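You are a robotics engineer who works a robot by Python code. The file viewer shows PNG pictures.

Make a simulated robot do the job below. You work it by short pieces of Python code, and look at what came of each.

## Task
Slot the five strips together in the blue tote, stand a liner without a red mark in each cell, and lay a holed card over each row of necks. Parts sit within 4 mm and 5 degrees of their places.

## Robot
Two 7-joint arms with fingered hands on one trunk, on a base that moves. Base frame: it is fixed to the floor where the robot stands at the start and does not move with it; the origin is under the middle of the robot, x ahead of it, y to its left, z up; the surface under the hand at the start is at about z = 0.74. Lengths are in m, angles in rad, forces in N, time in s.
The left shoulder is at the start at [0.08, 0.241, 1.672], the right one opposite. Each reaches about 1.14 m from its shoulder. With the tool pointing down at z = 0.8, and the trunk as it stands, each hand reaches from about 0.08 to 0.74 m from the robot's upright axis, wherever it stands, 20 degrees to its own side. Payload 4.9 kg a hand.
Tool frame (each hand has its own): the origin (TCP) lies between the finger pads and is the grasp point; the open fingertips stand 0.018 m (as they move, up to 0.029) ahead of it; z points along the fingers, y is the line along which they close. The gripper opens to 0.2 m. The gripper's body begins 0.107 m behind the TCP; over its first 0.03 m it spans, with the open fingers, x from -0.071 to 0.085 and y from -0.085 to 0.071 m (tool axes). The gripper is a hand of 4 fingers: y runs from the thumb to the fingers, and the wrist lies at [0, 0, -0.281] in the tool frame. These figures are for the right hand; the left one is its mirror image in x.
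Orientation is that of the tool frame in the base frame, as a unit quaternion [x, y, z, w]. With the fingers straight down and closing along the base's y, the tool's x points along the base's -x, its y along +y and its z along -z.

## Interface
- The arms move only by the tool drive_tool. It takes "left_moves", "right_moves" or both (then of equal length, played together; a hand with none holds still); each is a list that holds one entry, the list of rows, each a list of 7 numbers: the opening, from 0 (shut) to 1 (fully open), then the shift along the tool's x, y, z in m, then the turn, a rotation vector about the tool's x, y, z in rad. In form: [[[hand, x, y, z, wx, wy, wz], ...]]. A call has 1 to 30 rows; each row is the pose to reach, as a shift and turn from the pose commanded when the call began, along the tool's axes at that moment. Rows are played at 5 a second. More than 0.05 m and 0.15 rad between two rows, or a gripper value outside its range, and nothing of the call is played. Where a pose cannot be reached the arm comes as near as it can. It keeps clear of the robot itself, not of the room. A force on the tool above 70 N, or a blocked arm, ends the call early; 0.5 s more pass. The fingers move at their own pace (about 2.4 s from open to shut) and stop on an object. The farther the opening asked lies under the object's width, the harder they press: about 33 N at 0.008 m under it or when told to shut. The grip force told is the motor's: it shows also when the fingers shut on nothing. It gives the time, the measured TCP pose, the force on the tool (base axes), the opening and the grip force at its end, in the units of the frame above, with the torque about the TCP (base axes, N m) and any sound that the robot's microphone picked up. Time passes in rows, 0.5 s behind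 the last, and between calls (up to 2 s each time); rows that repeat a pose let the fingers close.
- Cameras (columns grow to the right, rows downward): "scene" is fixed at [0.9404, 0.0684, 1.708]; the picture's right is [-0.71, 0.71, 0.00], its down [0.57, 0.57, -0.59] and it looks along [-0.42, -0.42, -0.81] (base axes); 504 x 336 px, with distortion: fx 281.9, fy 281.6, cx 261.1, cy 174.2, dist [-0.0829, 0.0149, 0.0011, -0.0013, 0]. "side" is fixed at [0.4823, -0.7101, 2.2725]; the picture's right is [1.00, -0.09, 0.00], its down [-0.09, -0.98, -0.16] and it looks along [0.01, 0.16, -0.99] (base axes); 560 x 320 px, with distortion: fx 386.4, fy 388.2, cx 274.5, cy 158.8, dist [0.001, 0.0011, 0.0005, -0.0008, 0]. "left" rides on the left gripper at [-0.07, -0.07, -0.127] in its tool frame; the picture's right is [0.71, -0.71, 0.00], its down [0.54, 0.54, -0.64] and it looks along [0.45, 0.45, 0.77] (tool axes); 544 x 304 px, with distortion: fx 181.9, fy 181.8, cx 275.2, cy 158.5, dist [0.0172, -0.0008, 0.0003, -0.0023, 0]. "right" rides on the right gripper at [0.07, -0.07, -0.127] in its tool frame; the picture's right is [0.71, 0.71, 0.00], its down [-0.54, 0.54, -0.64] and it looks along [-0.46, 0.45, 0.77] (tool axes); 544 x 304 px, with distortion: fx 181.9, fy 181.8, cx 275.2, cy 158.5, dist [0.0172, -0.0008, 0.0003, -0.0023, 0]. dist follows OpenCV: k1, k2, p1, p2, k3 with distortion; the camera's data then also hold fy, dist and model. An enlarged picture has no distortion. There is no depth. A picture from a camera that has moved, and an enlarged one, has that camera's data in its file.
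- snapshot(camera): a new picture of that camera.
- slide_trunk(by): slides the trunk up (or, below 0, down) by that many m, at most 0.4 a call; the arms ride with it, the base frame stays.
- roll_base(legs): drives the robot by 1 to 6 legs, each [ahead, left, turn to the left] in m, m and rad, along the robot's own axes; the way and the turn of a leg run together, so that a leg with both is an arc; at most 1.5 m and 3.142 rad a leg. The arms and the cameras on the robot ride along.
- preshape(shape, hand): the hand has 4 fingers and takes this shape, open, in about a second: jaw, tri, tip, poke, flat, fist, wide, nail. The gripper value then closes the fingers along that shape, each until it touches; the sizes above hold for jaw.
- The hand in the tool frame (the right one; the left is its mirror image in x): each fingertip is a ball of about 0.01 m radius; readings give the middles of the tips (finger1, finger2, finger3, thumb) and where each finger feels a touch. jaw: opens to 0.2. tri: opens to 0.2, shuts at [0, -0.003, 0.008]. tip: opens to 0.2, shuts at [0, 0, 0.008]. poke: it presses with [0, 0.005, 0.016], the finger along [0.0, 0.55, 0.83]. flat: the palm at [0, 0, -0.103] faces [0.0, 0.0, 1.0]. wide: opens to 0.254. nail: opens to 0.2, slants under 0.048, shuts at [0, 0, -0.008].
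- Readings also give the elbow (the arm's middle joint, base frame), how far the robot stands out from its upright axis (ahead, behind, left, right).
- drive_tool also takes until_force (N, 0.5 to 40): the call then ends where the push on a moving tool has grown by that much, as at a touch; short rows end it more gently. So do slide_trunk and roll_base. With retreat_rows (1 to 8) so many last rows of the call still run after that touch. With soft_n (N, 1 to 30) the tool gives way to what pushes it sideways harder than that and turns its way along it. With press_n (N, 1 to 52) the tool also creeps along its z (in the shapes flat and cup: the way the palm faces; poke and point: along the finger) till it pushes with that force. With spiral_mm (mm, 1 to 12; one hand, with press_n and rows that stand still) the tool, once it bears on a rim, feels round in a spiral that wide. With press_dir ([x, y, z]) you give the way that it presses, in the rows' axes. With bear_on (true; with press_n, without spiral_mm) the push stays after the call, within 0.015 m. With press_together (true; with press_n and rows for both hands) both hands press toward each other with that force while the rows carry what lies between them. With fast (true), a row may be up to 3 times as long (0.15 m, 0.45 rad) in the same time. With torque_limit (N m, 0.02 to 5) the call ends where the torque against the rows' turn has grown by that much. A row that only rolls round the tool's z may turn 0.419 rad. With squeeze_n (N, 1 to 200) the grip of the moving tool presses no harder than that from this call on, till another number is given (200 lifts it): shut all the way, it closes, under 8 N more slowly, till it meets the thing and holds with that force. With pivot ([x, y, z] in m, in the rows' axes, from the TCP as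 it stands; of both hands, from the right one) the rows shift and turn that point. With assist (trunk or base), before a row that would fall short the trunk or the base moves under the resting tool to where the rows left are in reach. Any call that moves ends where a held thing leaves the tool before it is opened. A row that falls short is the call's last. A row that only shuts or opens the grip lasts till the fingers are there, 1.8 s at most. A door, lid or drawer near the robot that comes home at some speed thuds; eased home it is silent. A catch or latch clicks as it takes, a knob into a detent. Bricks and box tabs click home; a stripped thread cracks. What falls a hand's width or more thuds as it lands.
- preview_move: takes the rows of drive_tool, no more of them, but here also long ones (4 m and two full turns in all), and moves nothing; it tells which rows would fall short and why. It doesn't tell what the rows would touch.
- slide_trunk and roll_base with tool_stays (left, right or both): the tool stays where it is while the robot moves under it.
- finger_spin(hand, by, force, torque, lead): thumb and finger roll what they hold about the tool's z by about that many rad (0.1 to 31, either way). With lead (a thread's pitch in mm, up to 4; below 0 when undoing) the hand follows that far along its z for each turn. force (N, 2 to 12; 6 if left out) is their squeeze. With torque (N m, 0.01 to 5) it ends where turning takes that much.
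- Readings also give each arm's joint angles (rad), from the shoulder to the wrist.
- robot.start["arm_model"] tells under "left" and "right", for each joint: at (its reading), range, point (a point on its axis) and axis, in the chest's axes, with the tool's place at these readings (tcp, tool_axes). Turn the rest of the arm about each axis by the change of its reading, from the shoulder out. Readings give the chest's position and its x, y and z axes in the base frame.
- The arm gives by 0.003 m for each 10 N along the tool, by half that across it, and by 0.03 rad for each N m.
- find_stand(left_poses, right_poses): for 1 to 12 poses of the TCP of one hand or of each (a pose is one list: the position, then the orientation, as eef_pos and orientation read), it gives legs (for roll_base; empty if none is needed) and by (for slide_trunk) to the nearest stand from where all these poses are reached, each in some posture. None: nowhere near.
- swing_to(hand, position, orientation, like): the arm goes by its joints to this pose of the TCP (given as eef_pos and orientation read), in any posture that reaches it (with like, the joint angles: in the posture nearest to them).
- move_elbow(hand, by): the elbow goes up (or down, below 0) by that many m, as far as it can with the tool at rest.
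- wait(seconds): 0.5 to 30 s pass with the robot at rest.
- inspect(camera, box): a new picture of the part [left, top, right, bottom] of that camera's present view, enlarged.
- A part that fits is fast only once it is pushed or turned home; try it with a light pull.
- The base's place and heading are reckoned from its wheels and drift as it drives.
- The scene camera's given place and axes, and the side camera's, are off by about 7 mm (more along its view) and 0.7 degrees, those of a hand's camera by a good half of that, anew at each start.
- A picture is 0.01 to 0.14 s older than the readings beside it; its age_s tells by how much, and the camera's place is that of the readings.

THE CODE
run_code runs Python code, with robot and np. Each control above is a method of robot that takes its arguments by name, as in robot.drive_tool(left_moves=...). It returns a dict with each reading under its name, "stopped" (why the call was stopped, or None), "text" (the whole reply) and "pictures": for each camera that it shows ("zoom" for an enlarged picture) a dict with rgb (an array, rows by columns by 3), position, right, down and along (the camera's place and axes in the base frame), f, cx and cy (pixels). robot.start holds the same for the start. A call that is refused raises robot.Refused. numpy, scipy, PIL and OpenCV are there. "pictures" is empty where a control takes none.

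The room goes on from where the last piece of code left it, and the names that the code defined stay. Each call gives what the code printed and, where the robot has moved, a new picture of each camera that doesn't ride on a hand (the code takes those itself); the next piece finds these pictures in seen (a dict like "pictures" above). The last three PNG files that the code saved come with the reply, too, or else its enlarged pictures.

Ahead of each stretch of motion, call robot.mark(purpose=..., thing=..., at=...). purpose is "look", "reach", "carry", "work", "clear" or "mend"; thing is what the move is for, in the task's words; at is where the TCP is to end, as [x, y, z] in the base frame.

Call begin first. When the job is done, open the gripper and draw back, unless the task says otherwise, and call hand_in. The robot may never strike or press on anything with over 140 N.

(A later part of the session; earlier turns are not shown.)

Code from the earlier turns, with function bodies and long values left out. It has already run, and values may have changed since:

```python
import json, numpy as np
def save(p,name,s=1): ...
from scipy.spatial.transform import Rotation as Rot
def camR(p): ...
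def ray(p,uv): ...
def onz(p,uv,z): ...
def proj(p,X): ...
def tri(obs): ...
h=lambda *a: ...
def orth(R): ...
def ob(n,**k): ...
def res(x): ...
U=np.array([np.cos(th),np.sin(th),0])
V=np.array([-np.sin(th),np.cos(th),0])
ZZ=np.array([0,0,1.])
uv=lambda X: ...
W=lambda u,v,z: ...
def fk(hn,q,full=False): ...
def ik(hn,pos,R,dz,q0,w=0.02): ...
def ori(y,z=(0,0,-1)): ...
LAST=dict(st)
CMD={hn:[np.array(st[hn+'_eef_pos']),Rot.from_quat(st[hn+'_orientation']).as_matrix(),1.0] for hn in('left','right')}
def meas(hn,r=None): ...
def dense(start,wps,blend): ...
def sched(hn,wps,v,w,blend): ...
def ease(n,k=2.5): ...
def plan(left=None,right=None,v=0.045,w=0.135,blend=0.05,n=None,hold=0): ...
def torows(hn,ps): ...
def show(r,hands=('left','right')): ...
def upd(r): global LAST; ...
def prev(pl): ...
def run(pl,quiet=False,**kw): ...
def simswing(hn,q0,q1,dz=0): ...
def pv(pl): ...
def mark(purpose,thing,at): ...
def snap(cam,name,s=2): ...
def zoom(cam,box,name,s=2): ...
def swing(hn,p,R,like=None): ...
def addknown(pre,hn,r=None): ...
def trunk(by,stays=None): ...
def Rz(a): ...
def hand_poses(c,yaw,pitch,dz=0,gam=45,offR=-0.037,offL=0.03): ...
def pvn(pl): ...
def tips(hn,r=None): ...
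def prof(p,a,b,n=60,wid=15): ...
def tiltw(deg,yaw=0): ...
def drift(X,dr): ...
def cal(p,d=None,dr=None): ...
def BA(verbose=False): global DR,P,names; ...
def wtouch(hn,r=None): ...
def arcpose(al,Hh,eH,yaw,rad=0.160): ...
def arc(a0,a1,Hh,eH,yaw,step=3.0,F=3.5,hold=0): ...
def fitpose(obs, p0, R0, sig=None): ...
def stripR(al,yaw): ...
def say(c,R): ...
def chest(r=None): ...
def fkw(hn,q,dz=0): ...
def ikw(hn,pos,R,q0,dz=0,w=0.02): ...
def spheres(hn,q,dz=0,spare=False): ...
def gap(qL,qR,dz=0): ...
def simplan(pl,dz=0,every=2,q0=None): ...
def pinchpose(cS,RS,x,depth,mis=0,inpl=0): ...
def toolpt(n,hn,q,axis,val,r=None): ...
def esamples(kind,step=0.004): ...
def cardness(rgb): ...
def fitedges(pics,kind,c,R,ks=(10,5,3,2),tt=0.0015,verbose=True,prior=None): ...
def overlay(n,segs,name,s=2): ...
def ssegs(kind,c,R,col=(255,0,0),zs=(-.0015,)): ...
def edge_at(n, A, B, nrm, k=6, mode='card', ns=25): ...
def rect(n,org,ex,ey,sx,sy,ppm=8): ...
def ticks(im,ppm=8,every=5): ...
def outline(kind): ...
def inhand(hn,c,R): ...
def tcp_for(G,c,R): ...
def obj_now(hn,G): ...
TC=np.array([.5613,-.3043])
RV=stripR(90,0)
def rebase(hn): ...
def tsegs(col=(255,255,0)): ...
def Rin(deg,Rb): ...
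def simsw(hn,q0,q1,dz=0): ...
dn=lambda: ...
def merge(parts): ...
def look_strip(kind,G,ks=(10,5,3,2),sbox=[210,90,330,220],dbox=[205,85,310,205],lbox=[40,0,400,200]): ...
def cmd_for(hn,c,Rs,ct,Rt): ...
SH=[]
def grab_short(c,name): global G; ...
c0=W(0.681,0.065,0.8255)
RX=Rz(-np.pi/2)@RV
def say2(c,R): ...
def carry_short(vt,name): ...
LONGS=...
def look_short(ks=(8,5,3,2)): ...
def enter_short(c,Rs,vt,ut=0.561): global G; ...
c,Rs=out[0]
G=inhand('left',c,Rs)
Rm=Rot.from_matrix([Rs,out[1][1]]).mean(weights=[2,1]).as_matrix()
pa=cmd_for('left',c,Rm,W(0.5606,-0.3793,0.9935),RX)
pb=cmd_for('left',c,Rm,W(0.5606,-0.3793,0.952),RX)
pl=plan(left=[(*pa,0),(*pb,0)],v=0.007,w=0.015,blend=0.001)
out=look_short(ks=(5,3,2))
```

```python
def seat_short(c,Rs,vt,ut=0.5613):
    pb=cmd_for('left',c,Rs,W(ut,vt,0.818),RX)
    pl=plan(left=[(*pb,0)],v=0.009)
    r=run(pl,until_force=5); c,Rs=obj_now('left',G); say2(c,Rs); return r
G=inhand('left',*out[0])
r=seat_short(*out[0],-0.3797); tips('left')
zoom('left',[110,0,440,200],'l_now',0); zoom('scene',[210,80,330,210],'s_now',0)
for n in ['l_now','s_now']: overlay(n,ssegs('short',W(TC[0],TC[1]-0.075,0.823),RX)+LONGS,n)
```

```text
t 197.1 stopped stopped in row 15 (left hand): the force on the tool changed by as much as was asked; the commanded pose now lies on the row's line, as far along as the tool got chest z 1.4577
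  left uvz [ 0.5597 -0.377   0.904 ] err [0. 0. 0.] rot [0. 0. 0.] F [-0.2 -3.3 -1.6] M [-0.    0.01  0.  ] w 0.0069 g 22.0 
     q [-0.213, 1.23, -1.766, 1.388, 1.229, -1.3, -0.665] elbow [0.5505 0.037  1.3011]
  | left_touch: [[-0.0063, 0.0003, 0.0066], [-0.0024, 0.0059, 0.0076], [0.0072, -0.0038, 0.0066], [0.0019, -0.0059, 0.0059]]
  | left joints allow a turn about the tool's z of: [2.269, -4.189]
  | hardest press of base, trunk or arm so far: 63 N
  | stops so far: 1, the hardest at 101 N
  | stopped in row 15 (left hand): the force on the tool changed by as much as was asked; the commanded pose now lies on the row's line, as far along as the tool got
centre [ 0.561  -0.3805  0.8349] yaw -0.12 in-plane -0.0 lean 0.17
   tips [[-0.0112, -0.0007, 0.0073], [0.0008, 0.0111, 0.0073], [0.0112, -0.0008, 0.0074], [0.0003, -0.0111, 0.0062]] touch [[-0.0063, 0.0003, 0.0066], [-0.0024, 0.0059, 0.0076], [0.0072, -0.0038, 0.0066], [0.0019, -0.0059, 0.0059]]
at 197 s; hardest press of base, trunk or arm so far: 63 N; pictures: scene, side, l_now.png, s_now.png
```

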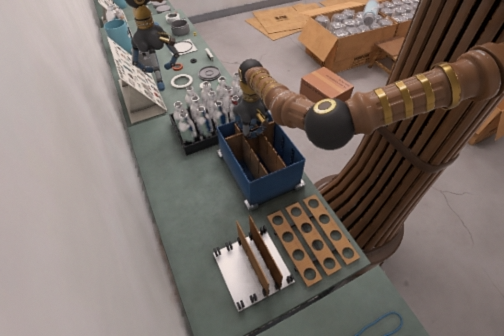

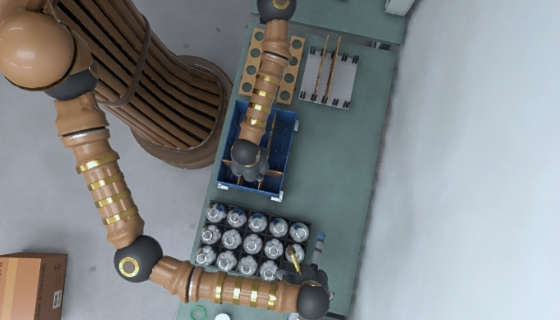

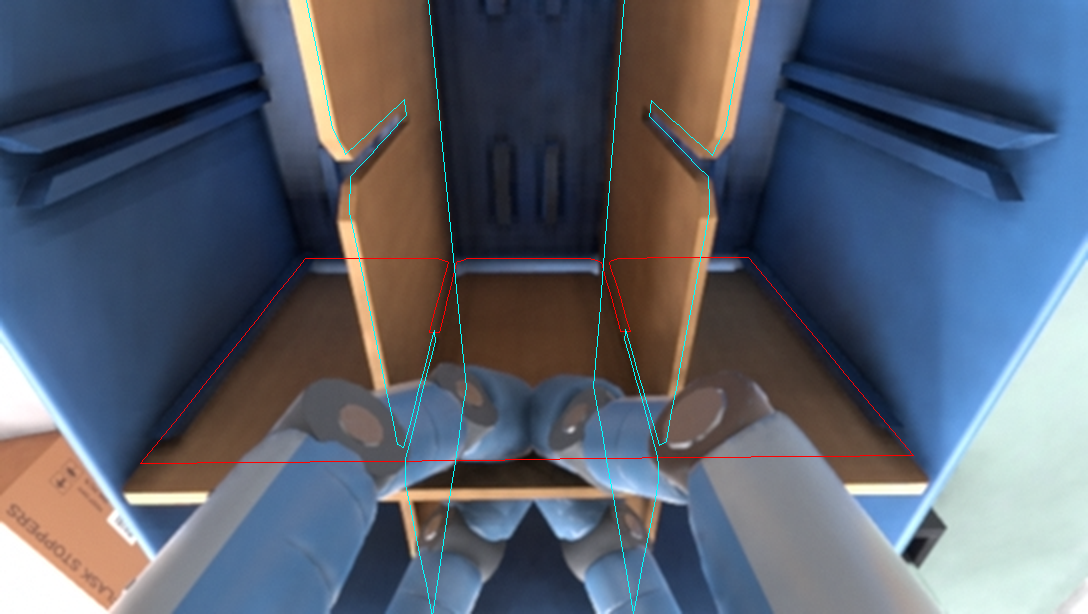

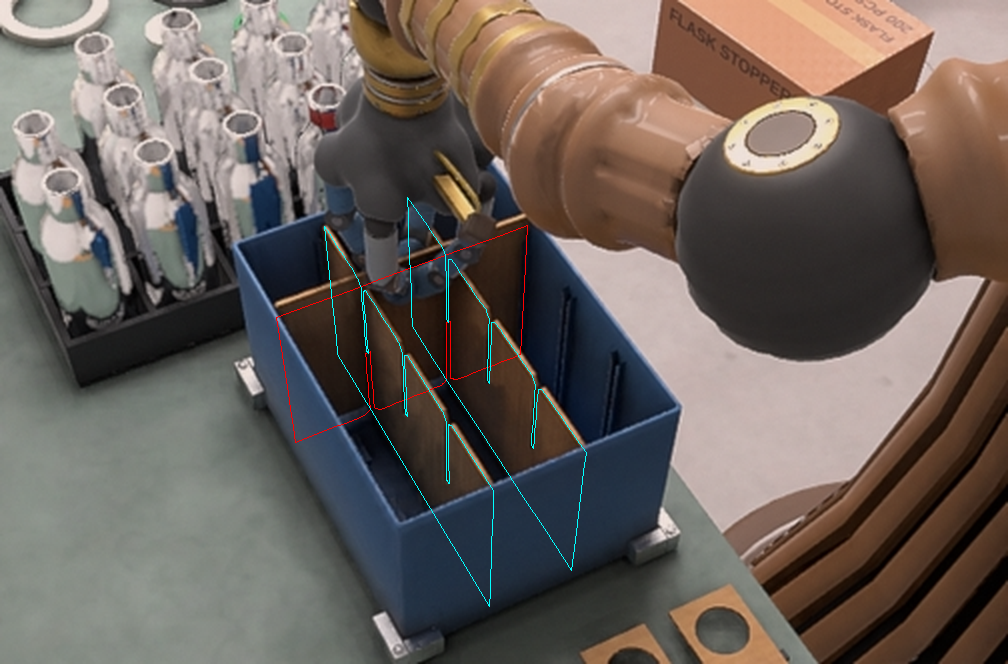

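```python
p0,R0=CMD['left'][:2]
r=run(plan(left=[(p0-0.001*V-0.003*ZZ,R0,0),(p0-0.001*V-0.017*ZZ,R0,0)],v=0.005,blend=0.001),until_force=7); say2(*obj_now('left',G)); tips('left')
zoom('left',[110,0,440,200],'l_now',0); zoom('scene',[210,80,330,210],'s_now',0)
for n in ['l_now','s_now']: overlay(n,ssegs('short',W(TC[0],TC[1]-0.075,0.823),RX)+LONGS,n)
```

```text
t 198.7 stopped stopped in row 5 (left hand): the force on the tool changed by as much as was asked; the commanded pose now lies on the row's line, as far along as the tool got chest z 1.4577
  left uvz [ 0.5585 -0.3781  0.892 ] err [0. 0. 0.] rot [0. 0. 0.] F [ 0.  -1.7  0.4] M [-0.01  0.02 -0.06] w 0.0069 g 22.0 
     q [-0.218, 1.215, -1.77, 1.37, 1.218, -1.292, -0.672] elbow [0.5462 0.0312 1.2922]
  | left_touch: [[-0.0069, 0.0003, 0.0067], [-0.0019, 0.0053, 0.0067], [0.0072, -0.0028, 0.0072], [0.0016, -0.0059, 0.007]]
  | left joints allow a turn about the tool's z of: [2.269, -4.189]
  | hardest press of base, trunk or arm so far: 63 N
  | stops so far: 1, the hardest at 101 N
  | stopped in row 5 (left hand): the force on the tool changed by as much as was asked; the commanded pose now lies on the row's line, as far along as the tool got
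centre [ 0.5596 -0.3816  0.8229] yaw 0.14 in-plane -0.12 lean 0.15
   tips [[-0.0112, -0.0007, 0.0073], [0.0008, 0.0111, 0.0073], [0.0112, -0.0008, 0.0074], [0.0003, -0.0111, 0.0062]] touch [[-0.0069, 0.0003, 0.0067], [-0.0019, 0.0053, 0.0067], [0.0072, -0.0028, 0.0072], [0.0016, -0.0059, 0.007]]
at 199 s; hardest press of base, trunk or arm so far: 63 N; pictures: scene, side, l_now.png, s_now.png
```

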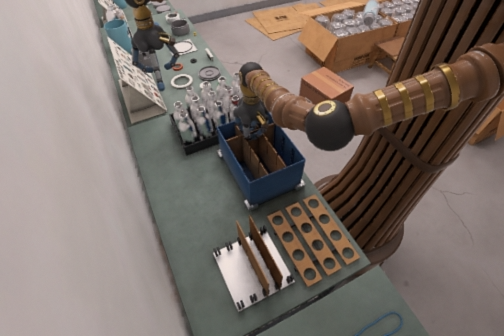

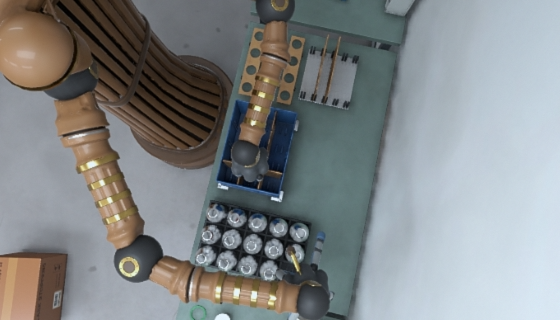

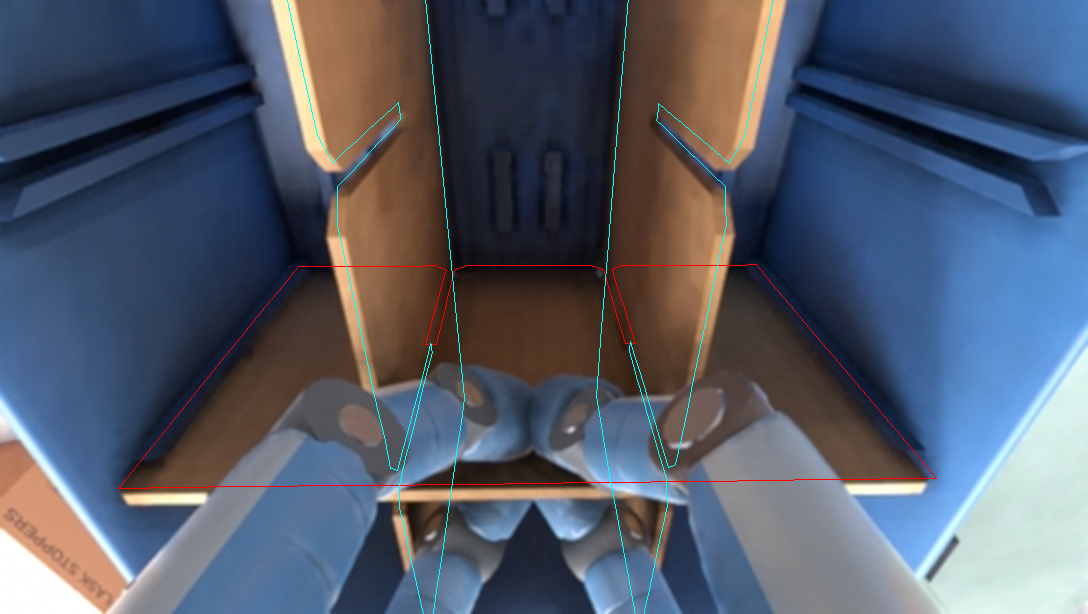

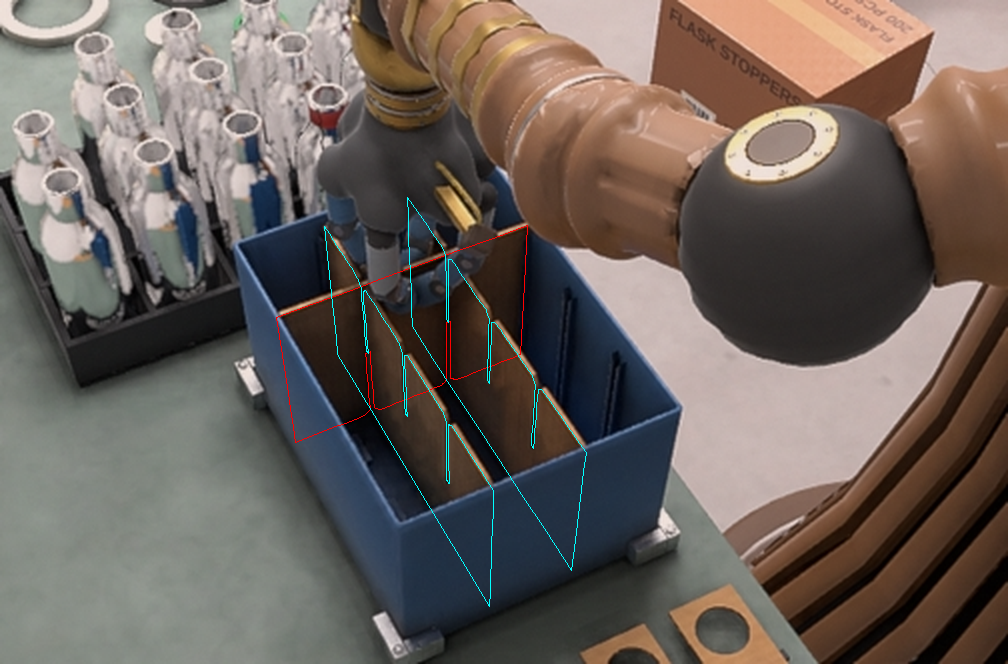

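```python
def release_short(name):
    p0,R0=CMD['left'][:2]
    mark('clear',name,p0+0.004*ZZ)
    r=run({'left':[[p0,R0,0.06],[p0+0.001*ZZ,R0,0.08],[p0+0.004*ZZ,R0,0.085]]},quiet=True); print('released',r['left_width'],r.get('left_touch'),r['left_ft_force'])
def reach_short(i,name):
    pP,RP=pinchpose(*SH[i],0,0.016); p0,R0=CMD['left'][:2]
    mark('reach',name,pP)
    pl=plan(left=[(p0+0.075*ZZ,R0,0.11),(pP+0.085*ZZ,RP,0.13),(pP+0.035*ZZ,RP,0.13)],blend=0.035)
    r=run(pl)
    zoom('left',[90,0,460,210],'l_now',0)
    c,Rs=fitedges(['l_now'],'short',SH[i][0]+0.003*ZZ,RV,ks=(8,5,3,2),prior=lambda c,R:np.array([(c[2]-0.827)*2000,R[2,0]*300,R[2,2]*100])); say(c,Rs)
    overlay('l_now',ssegs('short',c,Rs),'l_now'); return c
release_short('first short strip')
c0=reach_short(1,'second short strip')
```

```text
released 0.0193 [[-0.0464, 0.0058, -0.011], [-0.0064, 0.046, -0.0094], [0.045, -0.0066, -0.0085], None] [1.0, -0.3, 1.5]
t 204.1 stopped None chest z 1.456
  left uvz [0.7292 0.0637 0.9341] err [ 0.0028 -0.0008  0.0036] rot [ 0.0034  0.0021 -0.0077] F [-0.2  0.4  1. ] M [ 0.02 -0.    0.  ] w 0.0257 g 0.0 
     q [0.7, 1.21, -1.77, 1.695, 1.18, -1.431, 0.262] elbow [0.4915 0.3988 1.2914]
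  | left joints allow a turn about the tool's z of: [3.316, -3.316]
  | hardest press of base, trunk or arm so far: 63 N
  | stops so far: 1, the hardest at 101 N
edge pts {'l_now': 143} median px 0.2
centre [0.7241 0.0652 0.827 ] yaw 0.27 in-plane 0.01 raised 89.99
at 204 s; hardest press of base, trunk or arm so far: 63 N; pictures: scene, side, l_now.png
```

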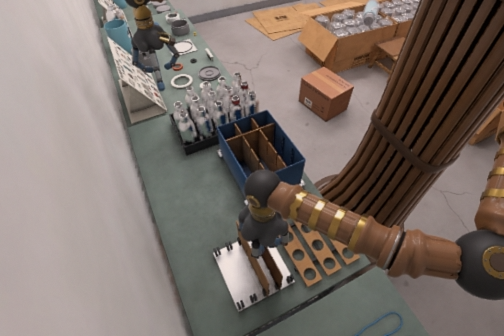

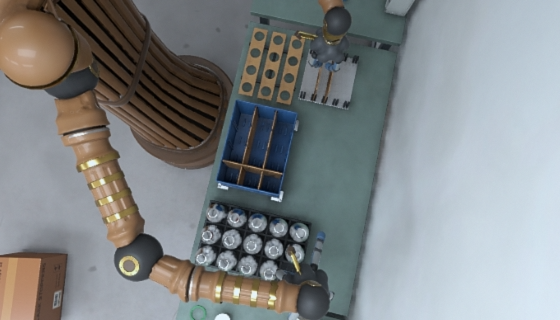

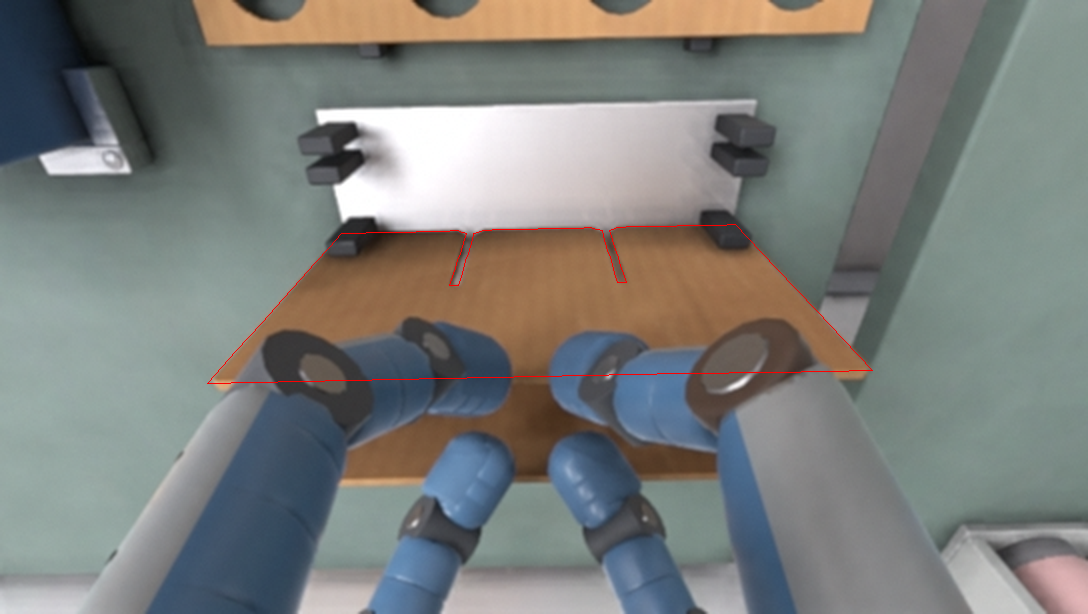

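```python
def grab_short(c,name):
    global G
    pP,RP=pinchpose(c,RV,0,0.0165)
    p,R=meas('left'); off=CMD['left'][0]-p; Rc=CMD['left'][1]@R.T@RP
    pl=plan(left=[(pP+off+0.027*ZZ,Rc,0.13),(pP+off,Rc,0.13)],v=0.014,blend=0.004)
    r=run(pl,quiet=True); print('down',uv(meas('left')[0]),uv(r['left_ft_force']),r.get('left_touch'))
    if r['stopped'] or np.linalg.norm(r['left_ft_force'])>4: return False
    p0,R0=CMD['left'][:2]
    r=run({'left':[[p0,R0,0.0]]*2},squeeze_n=22,quiet=True); print('pinched',r['left_width'],r['left_grip_force'],r.get('left_touch'),uv(r['left_ft_force']))
    zoom('left',[90,0,460,210],'l_now',0)
    c,Rs=fitedges(['l_now'],'short',c,RV,ks=(5,3,2)); say(c,Rs)
    G=inhand('left',c,Rs); return r['left_width']>0.004 and sum(t is not None for t in r['left_touch'])==4
def carry_short(vt,name):
    p0,R0=CMD['left'][:2]; p,R=meas('left'); off=p0-p
    mark('carry',name,tcp_for(G,W(TC[0],vt,0.823),RX)[0])
    a=tcp_for(G,W(TC[0]+0.005,vt+0.012,1.028),RX); b=tcp_for(G,W(TC[0]-0.001,vt+0.002,1.006),RX)
    pl=plan(left=[(p0+0.205*ZZ,R0,0),(a[0]+off,a[1],0),(b[0]+off,b[1],0)],v=0.04,w=0.125,blend=0.03)
    print(len(pl['left']),pvn(pl))
    return run(pl)
c0=W(0.7248,0.0652,0.826)
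if grab_short(c0,'second short strip'):
    r=carry_short(TC[1],'second short strip'); out=look_short()
```

```text
down [0.7254 0.0649 0.8943] [-0.5279  0.6718  0.4   ] None
pinched 0.0083 21.8 [[-0.0059, 0.0009, 0.0069], [-0.0007, 0.0058, 0.0068], [0.0066, -0.0015, 0.0079], [0.0022, -0.0068, 0.0057]] [-0.3905 -0.7533 -0.6   ]
edge pts {'l_now': 165} median px 0.17
centre [0.7258 0.0674 0.8272] yaw 0.39 in-plane 0.42 raised 89.1
21 every row is in reach
t 211.8 stopped None chest z 1.4578
  left uvz [ 0.5569 -0.3004  1.0722] err [ 0.002  -0.0008  0.    ] rot [ 0.0052  0.0006 -0.0059] F [-0.1 -0.  -0.8] M [-0.02 -0.05  0.01] w 0.0082 g 22.3 
     q [0.0, 1.391, -1.632, 1.744, 1.388, -1.527, -0.621] elbow [0.5877 0.1213 1.3768]
  | left_touch: [[-0.0058, 0.0021, 0.007], [-0.0021, 0.0057, 0.0065], [0.0074, -0.003, 0.0073], [0.0023, -0.0074, 0.0069]]
  | left joints allow a turn about the tool's z of: [2.269, -3.84]
  | hardest press of base, trunk or arm so far: 63 N
  | stops so far: 1, the hardest at 101 N
kin centre [ 0.5589 -0.3016  1.0051] yaw -0.34 in-plane -0.03 lean -0.3
edge pts {'l_now': 142} median px 0.35
['l_now'] centre [ 0.5614 -0.3025  1.0037] yaw -1.74 in-plane -1.17 lean -0.49
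edge pts {'l_now': 144, 'd_now': 121, 's_now': 92} median px 0.53
['l_now', 'd_now', 's_now'] centre [ 0.5606 -0.3023  1.0039] yaw -1.16 in-plane -0.14 lean -0.47
at 212 s; hardest press of base, trunk or arm so far: 63 N; pictures: scene, side, l_now.png, d_now.png, s_now.png
```

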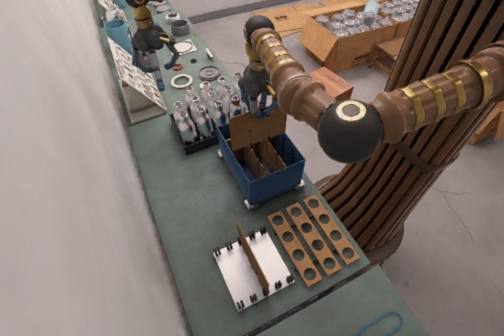

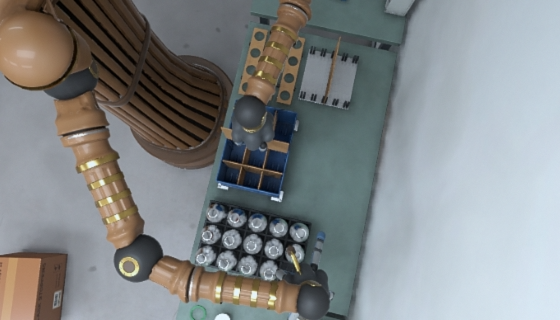

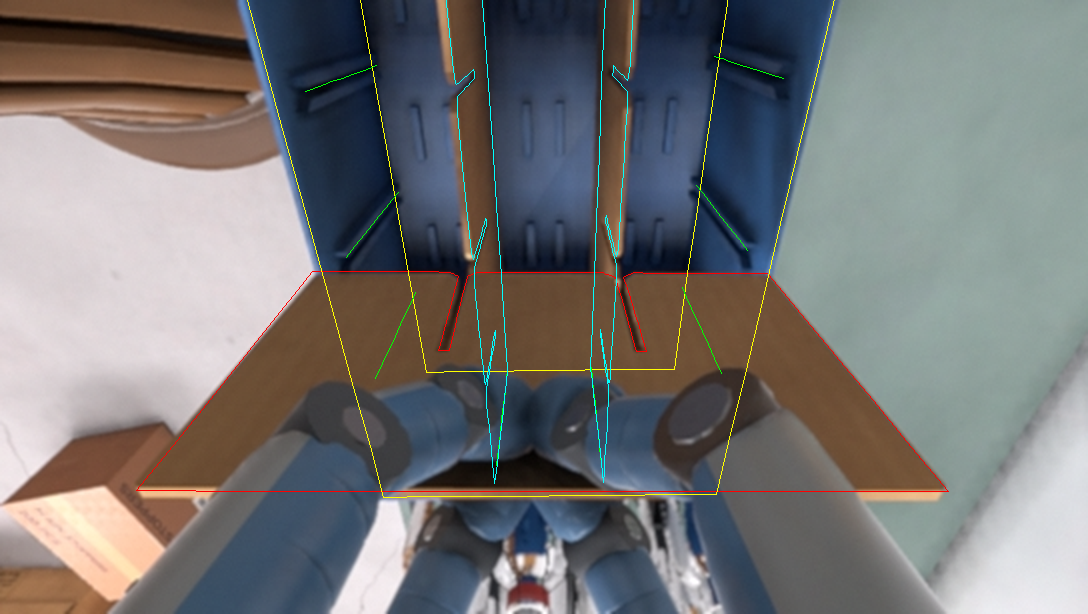

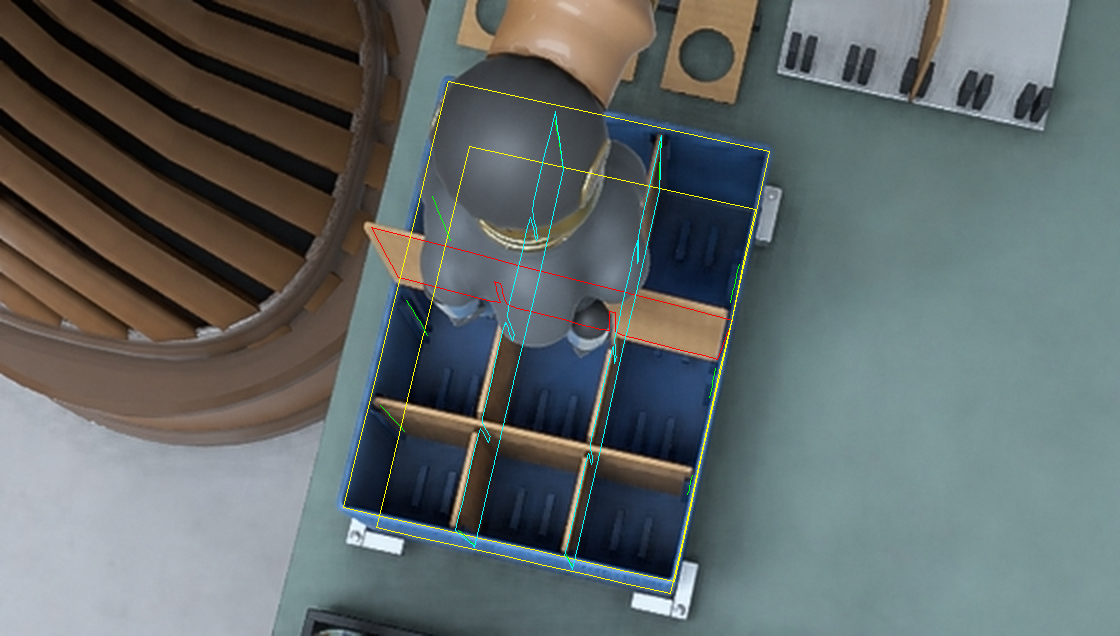

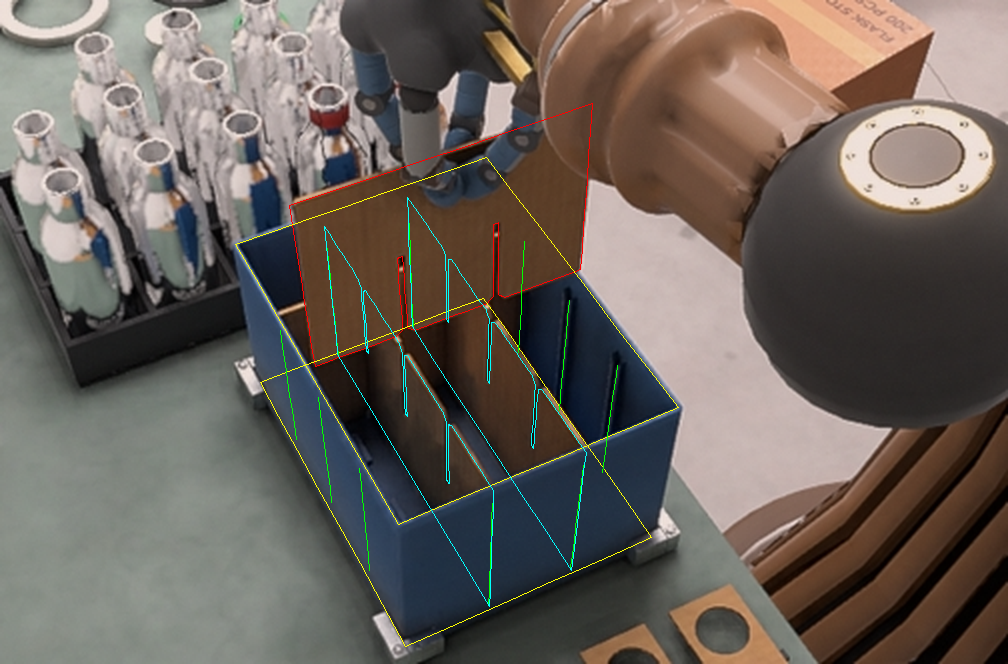

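```python
def enter_short(out,vt,ut=0.5606):
    global G
    c=(out[0][0]+out[1][0])/2; Rm=Rot.from_matrix([out[0][1],out[1][1]]).mean(weights=[1,2]).as_matrix()
    G=inhand('left',c,Rm)
    pa=cmd_for('left',c,Rm,W(ut,vt,0.999),RX); pb=cmd_for('left',c,Rm,W(ut,vt,0.952),RX)
    pl=plan(left=[(*pa,0),(*pb,0)],v=0.008,w=0.015,blend=0.002)
    return run(pl,until_force=3.5)
r=enter_short(out,-0.3050)
out=look_short(ks=(5,3,2))
```

```text
t 214.7 stopped None chest z 1.4536
  left uvz [ 0.5561 -0.3016  1.0212] err [0.0023 0.0002 0.0009] rot [ 0.0016  0.0018 -0.0062] F [0.5 0.4 0.3] M [0.   0.03 0.  ] w 0.0082 g 21.9 
     q [0.0, 1.34, -1.689, 1.723, 1.318, -1.464, -0.602] elbow [0.5807 0.1201 1.3483]
  | left_touch: [[-0.0066, 0.0021, 0.0071], [-0.0028, 0.0069, 0.0068], [0.0067, -0.0031, 0.0069], [0.0014, -0.007, 0.0075]]
  | left joints allow a turn about the tool's z of: [2.269, -3.84]
  | hardest press of base, trunk or arm so far: 63 N
  | stops so far: 1, the hardest at 101 N
kin centre [ 0.5608 -0.3043  0.9529] yaw -0.02 in-plane -0.06 lean 0.21
edge pts {'l_now': 133} median px 0.28
['l_now'] centre [ 0.5603 -0.3041  0.9518] yaw -0.05 in-plane -0.1 lean 0.12
edge pts {'l_now': 134, 'd_now': 115, 's_now': 76} median px 0.48
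['l_now', 'd_now', 's_now'] centre [ 0.5597 -0.3039  0.9523] yaw 0.21 in-plane 0.07 lean 0.11
at 215 s; hardest press of base, trunk or arm so far: 63 N; pictures: scene, side, l_now.png, d_now.png, s_now.png
```

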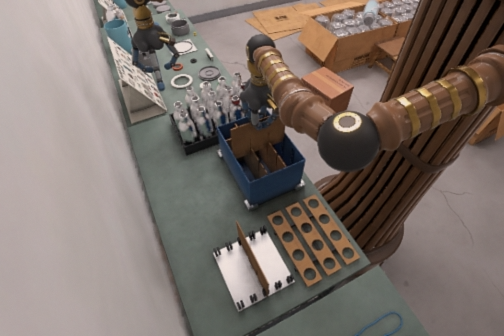

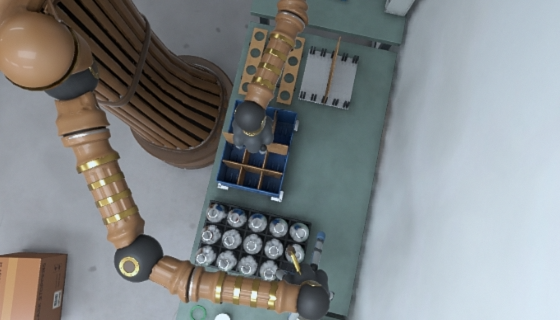

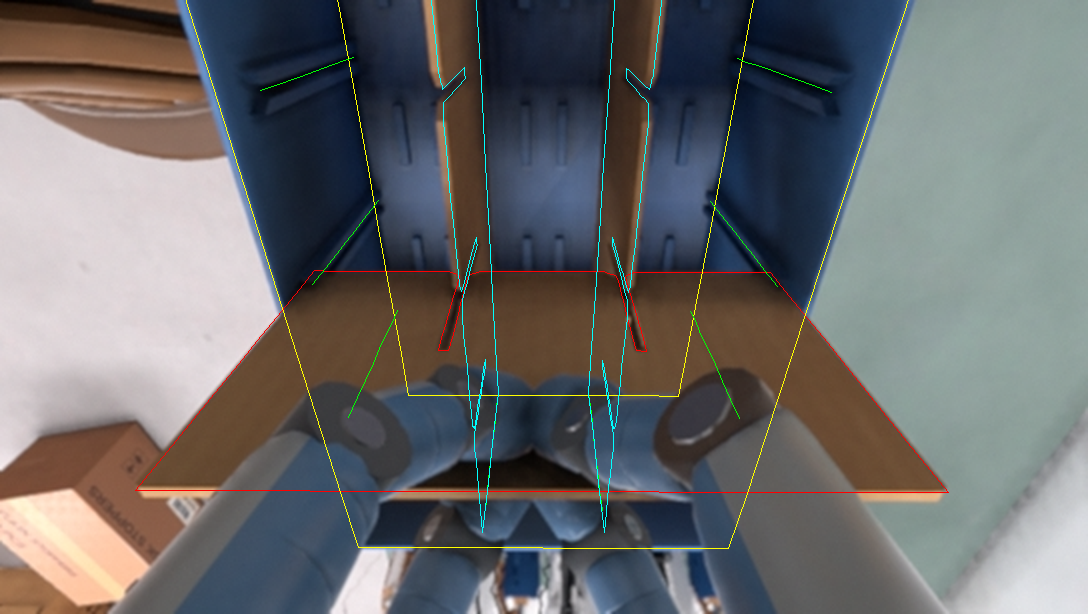

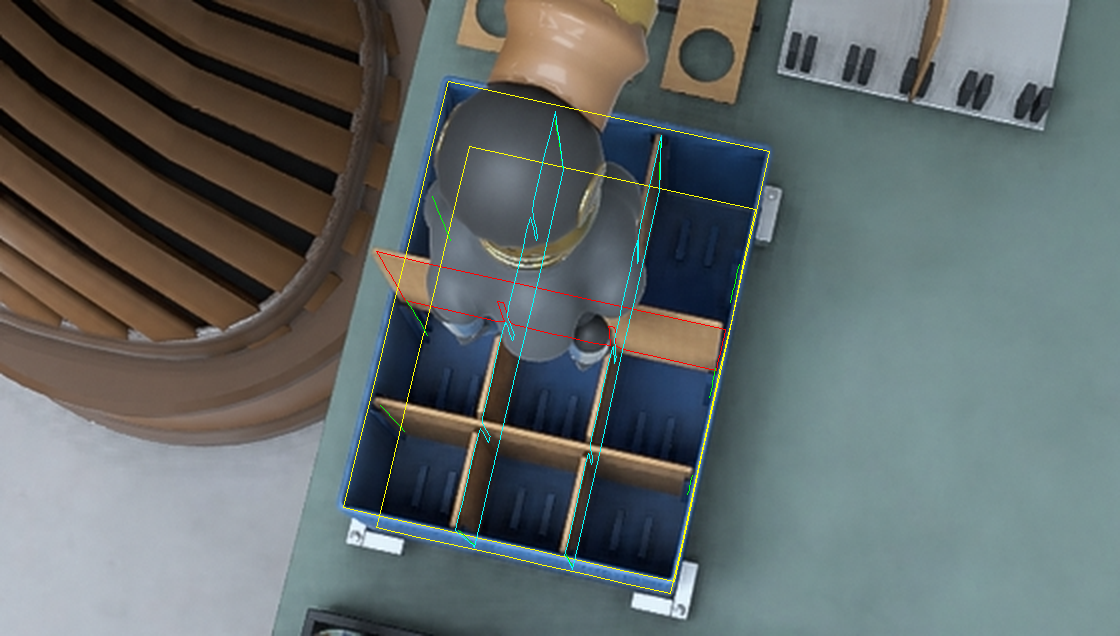

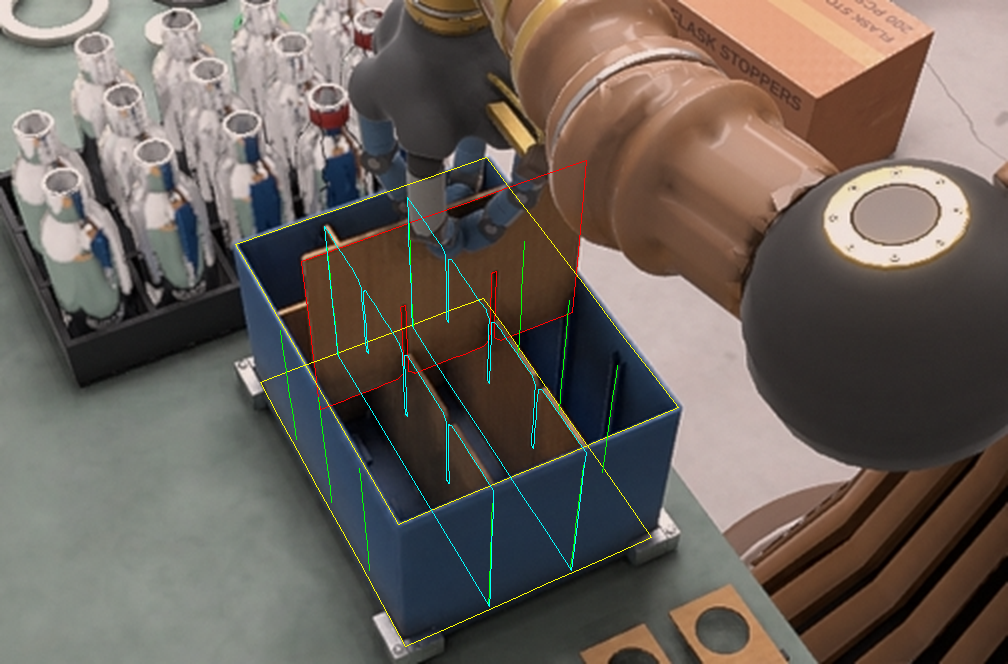

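```python
def seat_short(c,Rs,vt,ut=0.5605):
    pb=cmd_for('left',c,Rs,W(ut,vt,0.817),RX)
    pl=plan(left=[(*pb,0)],v=0.009)
    r=run(pl,until_force=8); c,Rs=obj_now('left',G); say2(c,Rs); return r
G=inhand('left',*out[0])
r=seat_short(*out[0],-0.3050); tips('left')
zoom('left',[110,0,440,200],'l_now',0); zoom('scene',[210,80,330,210],'s_now',0)
for n in ['l_now','s_now']: overlay(n,ssegs('short',W(TC[0],TC[1],0.823),RX)+LONGS,n)
```

```text
t 220.9 stopped stopped in row 17 (left hand): the force on the tool changed by as much as was asked; the commanded pose now lies on the row's line, as far along as the tool got chest z 1.4584
  left uvz [ 0.556  -0.302   0.8922] err [0. 0. 0.] rot [0. 0. 0.] F [2.9 0.3 1.7] M [ 0.03  0.09 -0.02] w 0.0086 g 21.5 
     q [-0.033, 1.19, -1.806, 1.559, 1.182, -1.323, -0.668] elbow [0.5563 0.1068 1.2837]
  | left_touch: [[-0.0057, 0.0018, 0.0072], [-0.0015, 0.0068, 0.0065], [0.007, -0.0025, 0.0067], [0.0021, -0.0063, 0.0064]]
  | left joints allow a turn about the tool's z of: [2.269, -4.189]
  | hardest press of base, trunk or arm so far: 63 N
  | stops so far: 1, the hardest at 101 N
  | stopped in row 17 (left hand): the force on the tool changed by as much as was asked; the commanded pose now lies on the row's line, as far along as the tool got
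centre [ 0.56   -0.3045  0.8228] yaw -0.11 in-plane -0.33 lean 0.07
   tips [[-0.0108, -0.0007, 0.0071], [0.0013, 0.0117, 0.0074], [0.0123, 0.0004, 0.0069], [-0.0003, -0.0109, 0.0064]] touch [[-0.0057, 0.0018, 0.0072], [-0.0015, 0.0068, 0.0065], [0.007, -0.0025, 0.0067], [0.0021, -0.0063, 0.0064]]
at 221 s; hardest press of base, trunk or arm so far: 63 N; pictures: scene, side, l_now.png, s_now.png
```

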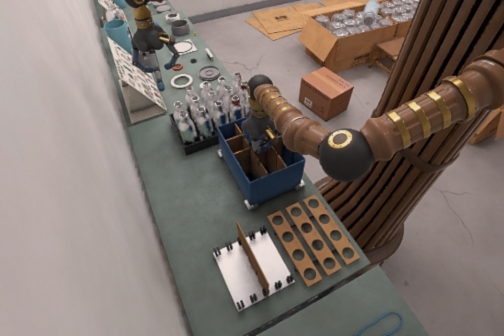

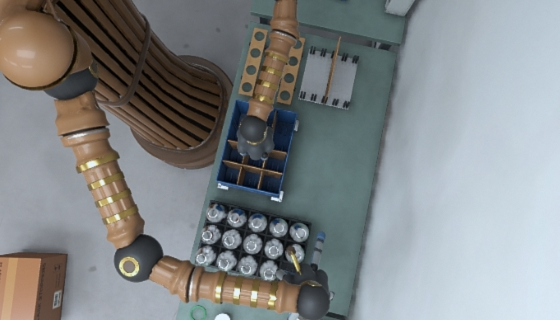

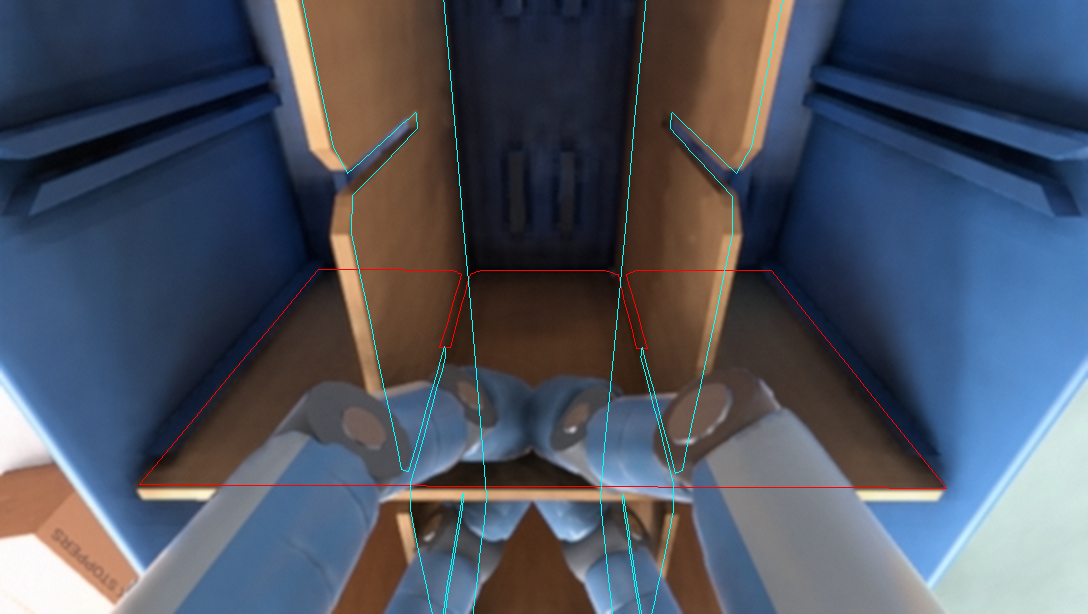

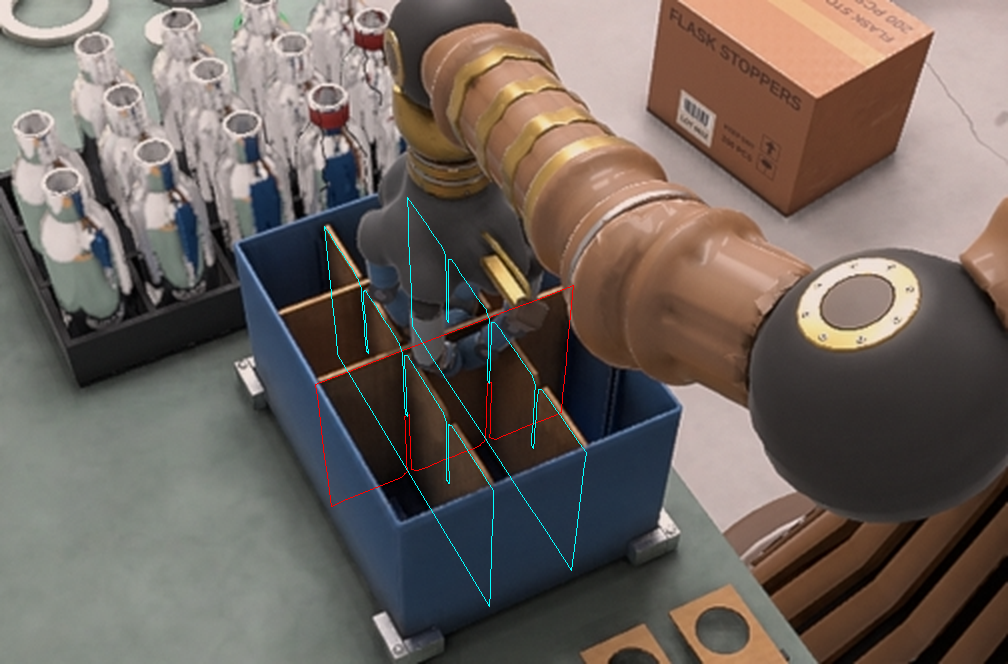

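```python
def release_short(name):
    p0,R0=CMD['left'][:2]; du=(0.5605-uv(p0)[0])*U
    mark('clear',name,p0+du+0.004*ZZ)
    r=run({'left':[[p0,R0,0.05],[p0+0.5*du+0.001*ZZ,R0,0.068],[p0+du+0.004*ZZ,R0,0.07]]},quiet=True); print('released',r['left_width'],r.get('left_touch'),r['left_ft_force'])
release_short('second short strip')
c0=reach_short(2,'third short strip')
```

```text
released 0.013 [[-0.0074, 0.0015, 0.0063], [-0.0038, 0.0078, 0.0081], [0.009, -0.0033, 0.0067], [0.0035, -0.0066, 0.0073]] [-1.2, -0.4, -1.3]
t 225.9 stopped None chest z 1.4603
  left uvz [0.7701 0.0626 0.9332] err [-0.0009 -0.0019  0.0027] rot [-0.0007 -0.0027 -0.0038] F [-0.2 -0.7  0.3] M [ 0.02 -0.03  0.  ] w 0.0261 g 0.0 
     q [0.651, 1.189, -1.71, 1.567, 1.178, -1.435, 0.18] elbow [0.5027 0.3762 1.2852]
  | left joints allow a turn about the tool's z of: [3.142, -3.491]
  | hardest press of base, trunk or arm so far: 63 N
  | stops so far: 1, the hardest at 101 N
edge pts {'l_now': 154} median px 0.2
centre [0.7709 0.0668 0.827 ] yaw 0.38 in-plane 0.12 raised 90.14
at 226 s; hardest press of base, trunk or arm so far: 63 N; pictures: scene, side, l_now.png
```

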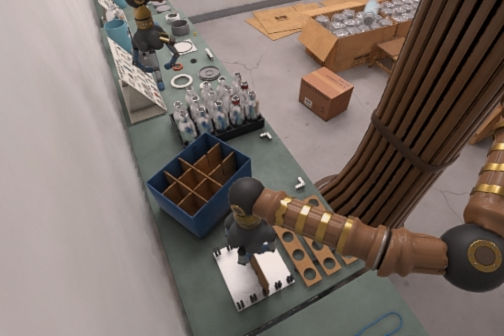

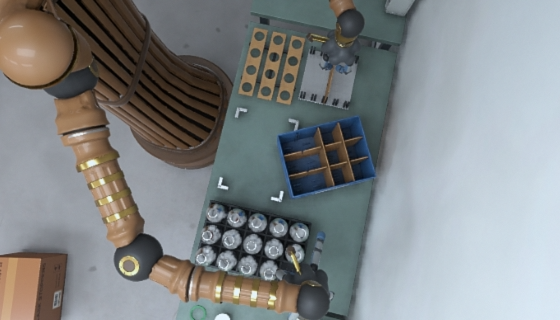

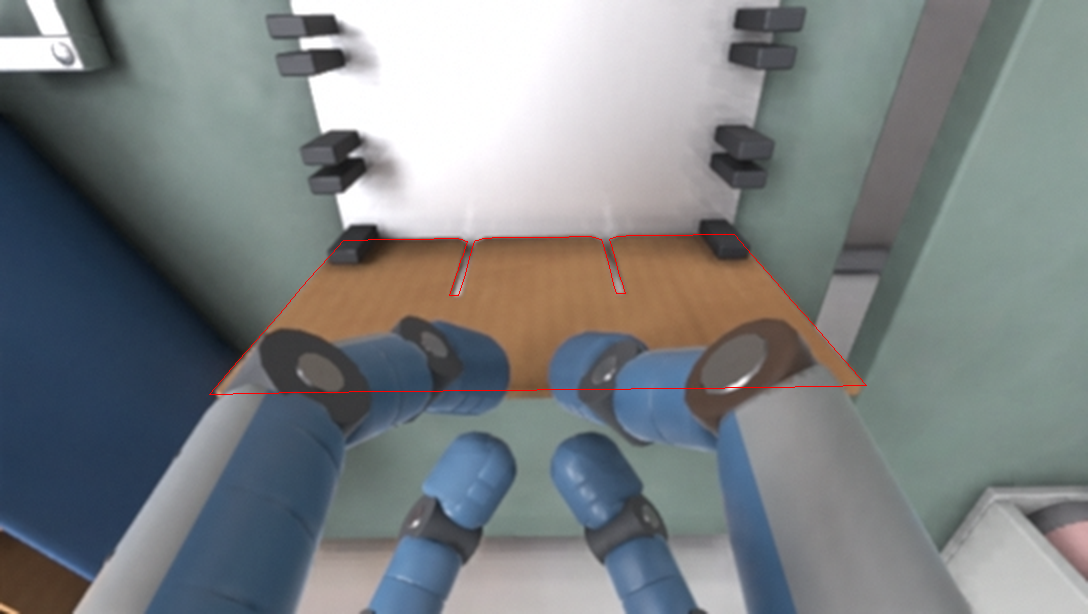

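```python
print(LAST['text'])
zoom('side',[205,85,400,215],'d_now',2); zoom('scene',[135,110,315,250],'s_now',2); zoom('side',[265,105,390,205],'d_tote',2)
```

```text
time: 225.9
left_eef_pos: [0.753, -0.1732, 0.9332]
left_orientation: [0.972, 0.235, 0.001, 0.001]
left_ft_force: [-0.4, -0.6, 0.3]
left_moment: [0.01, -0.03, 0.0]
left_width: 0.0261
left_grip_force: 0.0
left_shape: jaw
left_fingertips: [[-0.023, -0.0002, 0.0075], [0.0004, 0.0215, 0.0089], [0.0227, 0.0001, 0.0079], [0.0, -0.0221, 0.0078]]
left_joint angles: [0.651, 1.189, -1.71, 1.567, 1.178, -1.435, 0.18]
left_elbow: [0.5929, 0.2066, 1.2852]
right_eef_pos: [0.5526, -0.9087, 1.0781]
right_orientation: [0.854, 0.52, -0.002, 0.0]
right_ft_force: [-0.6, 0.1, 0.9]
right_moment: [-0.01, 0.0, -0.02]
right_width: 0.0404
right_grip_force: 0.1
right_shape: nail
right_fingertips: [[0.1439, 0.0, -0.0119], [-0.0002, 0.0294, -0.0077], [-0.1464, 0.0001, -0.0126], [-0.0004, -0.0288, -0.0076]]
right_joint angles: [1.107, 1.316, -1.41, 1.216, 1.272, -1.625, 0.253]
right_elbow: [0.1538, -0.7731, 1.3537]
left joints allow a turn about the tool's z of: [3.142, -3.491]
trunk travel left (down, up): [-0.476, 0.364]
robot x, y, heading: [0.0385, -0.0967, -0.306]
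stands out: [0.828, 0.3, 0.538, 0.779]
chest position: [0.0461, -0.1017, 1.4603]
chest axes: [[0.9539, -0.3001, -0.005], [0.3001, 0.9539, 0.0016], [0.0043, -0.003, 1.0]]
hardest press of base, trunk or arm so far: 63 N
stops so far: 1, the hardest at 101 N
at 226 s; hardest press of base, trunk or arm so far: 63 N; pictures: d_now.png, s_now.png, d_tote.png
```

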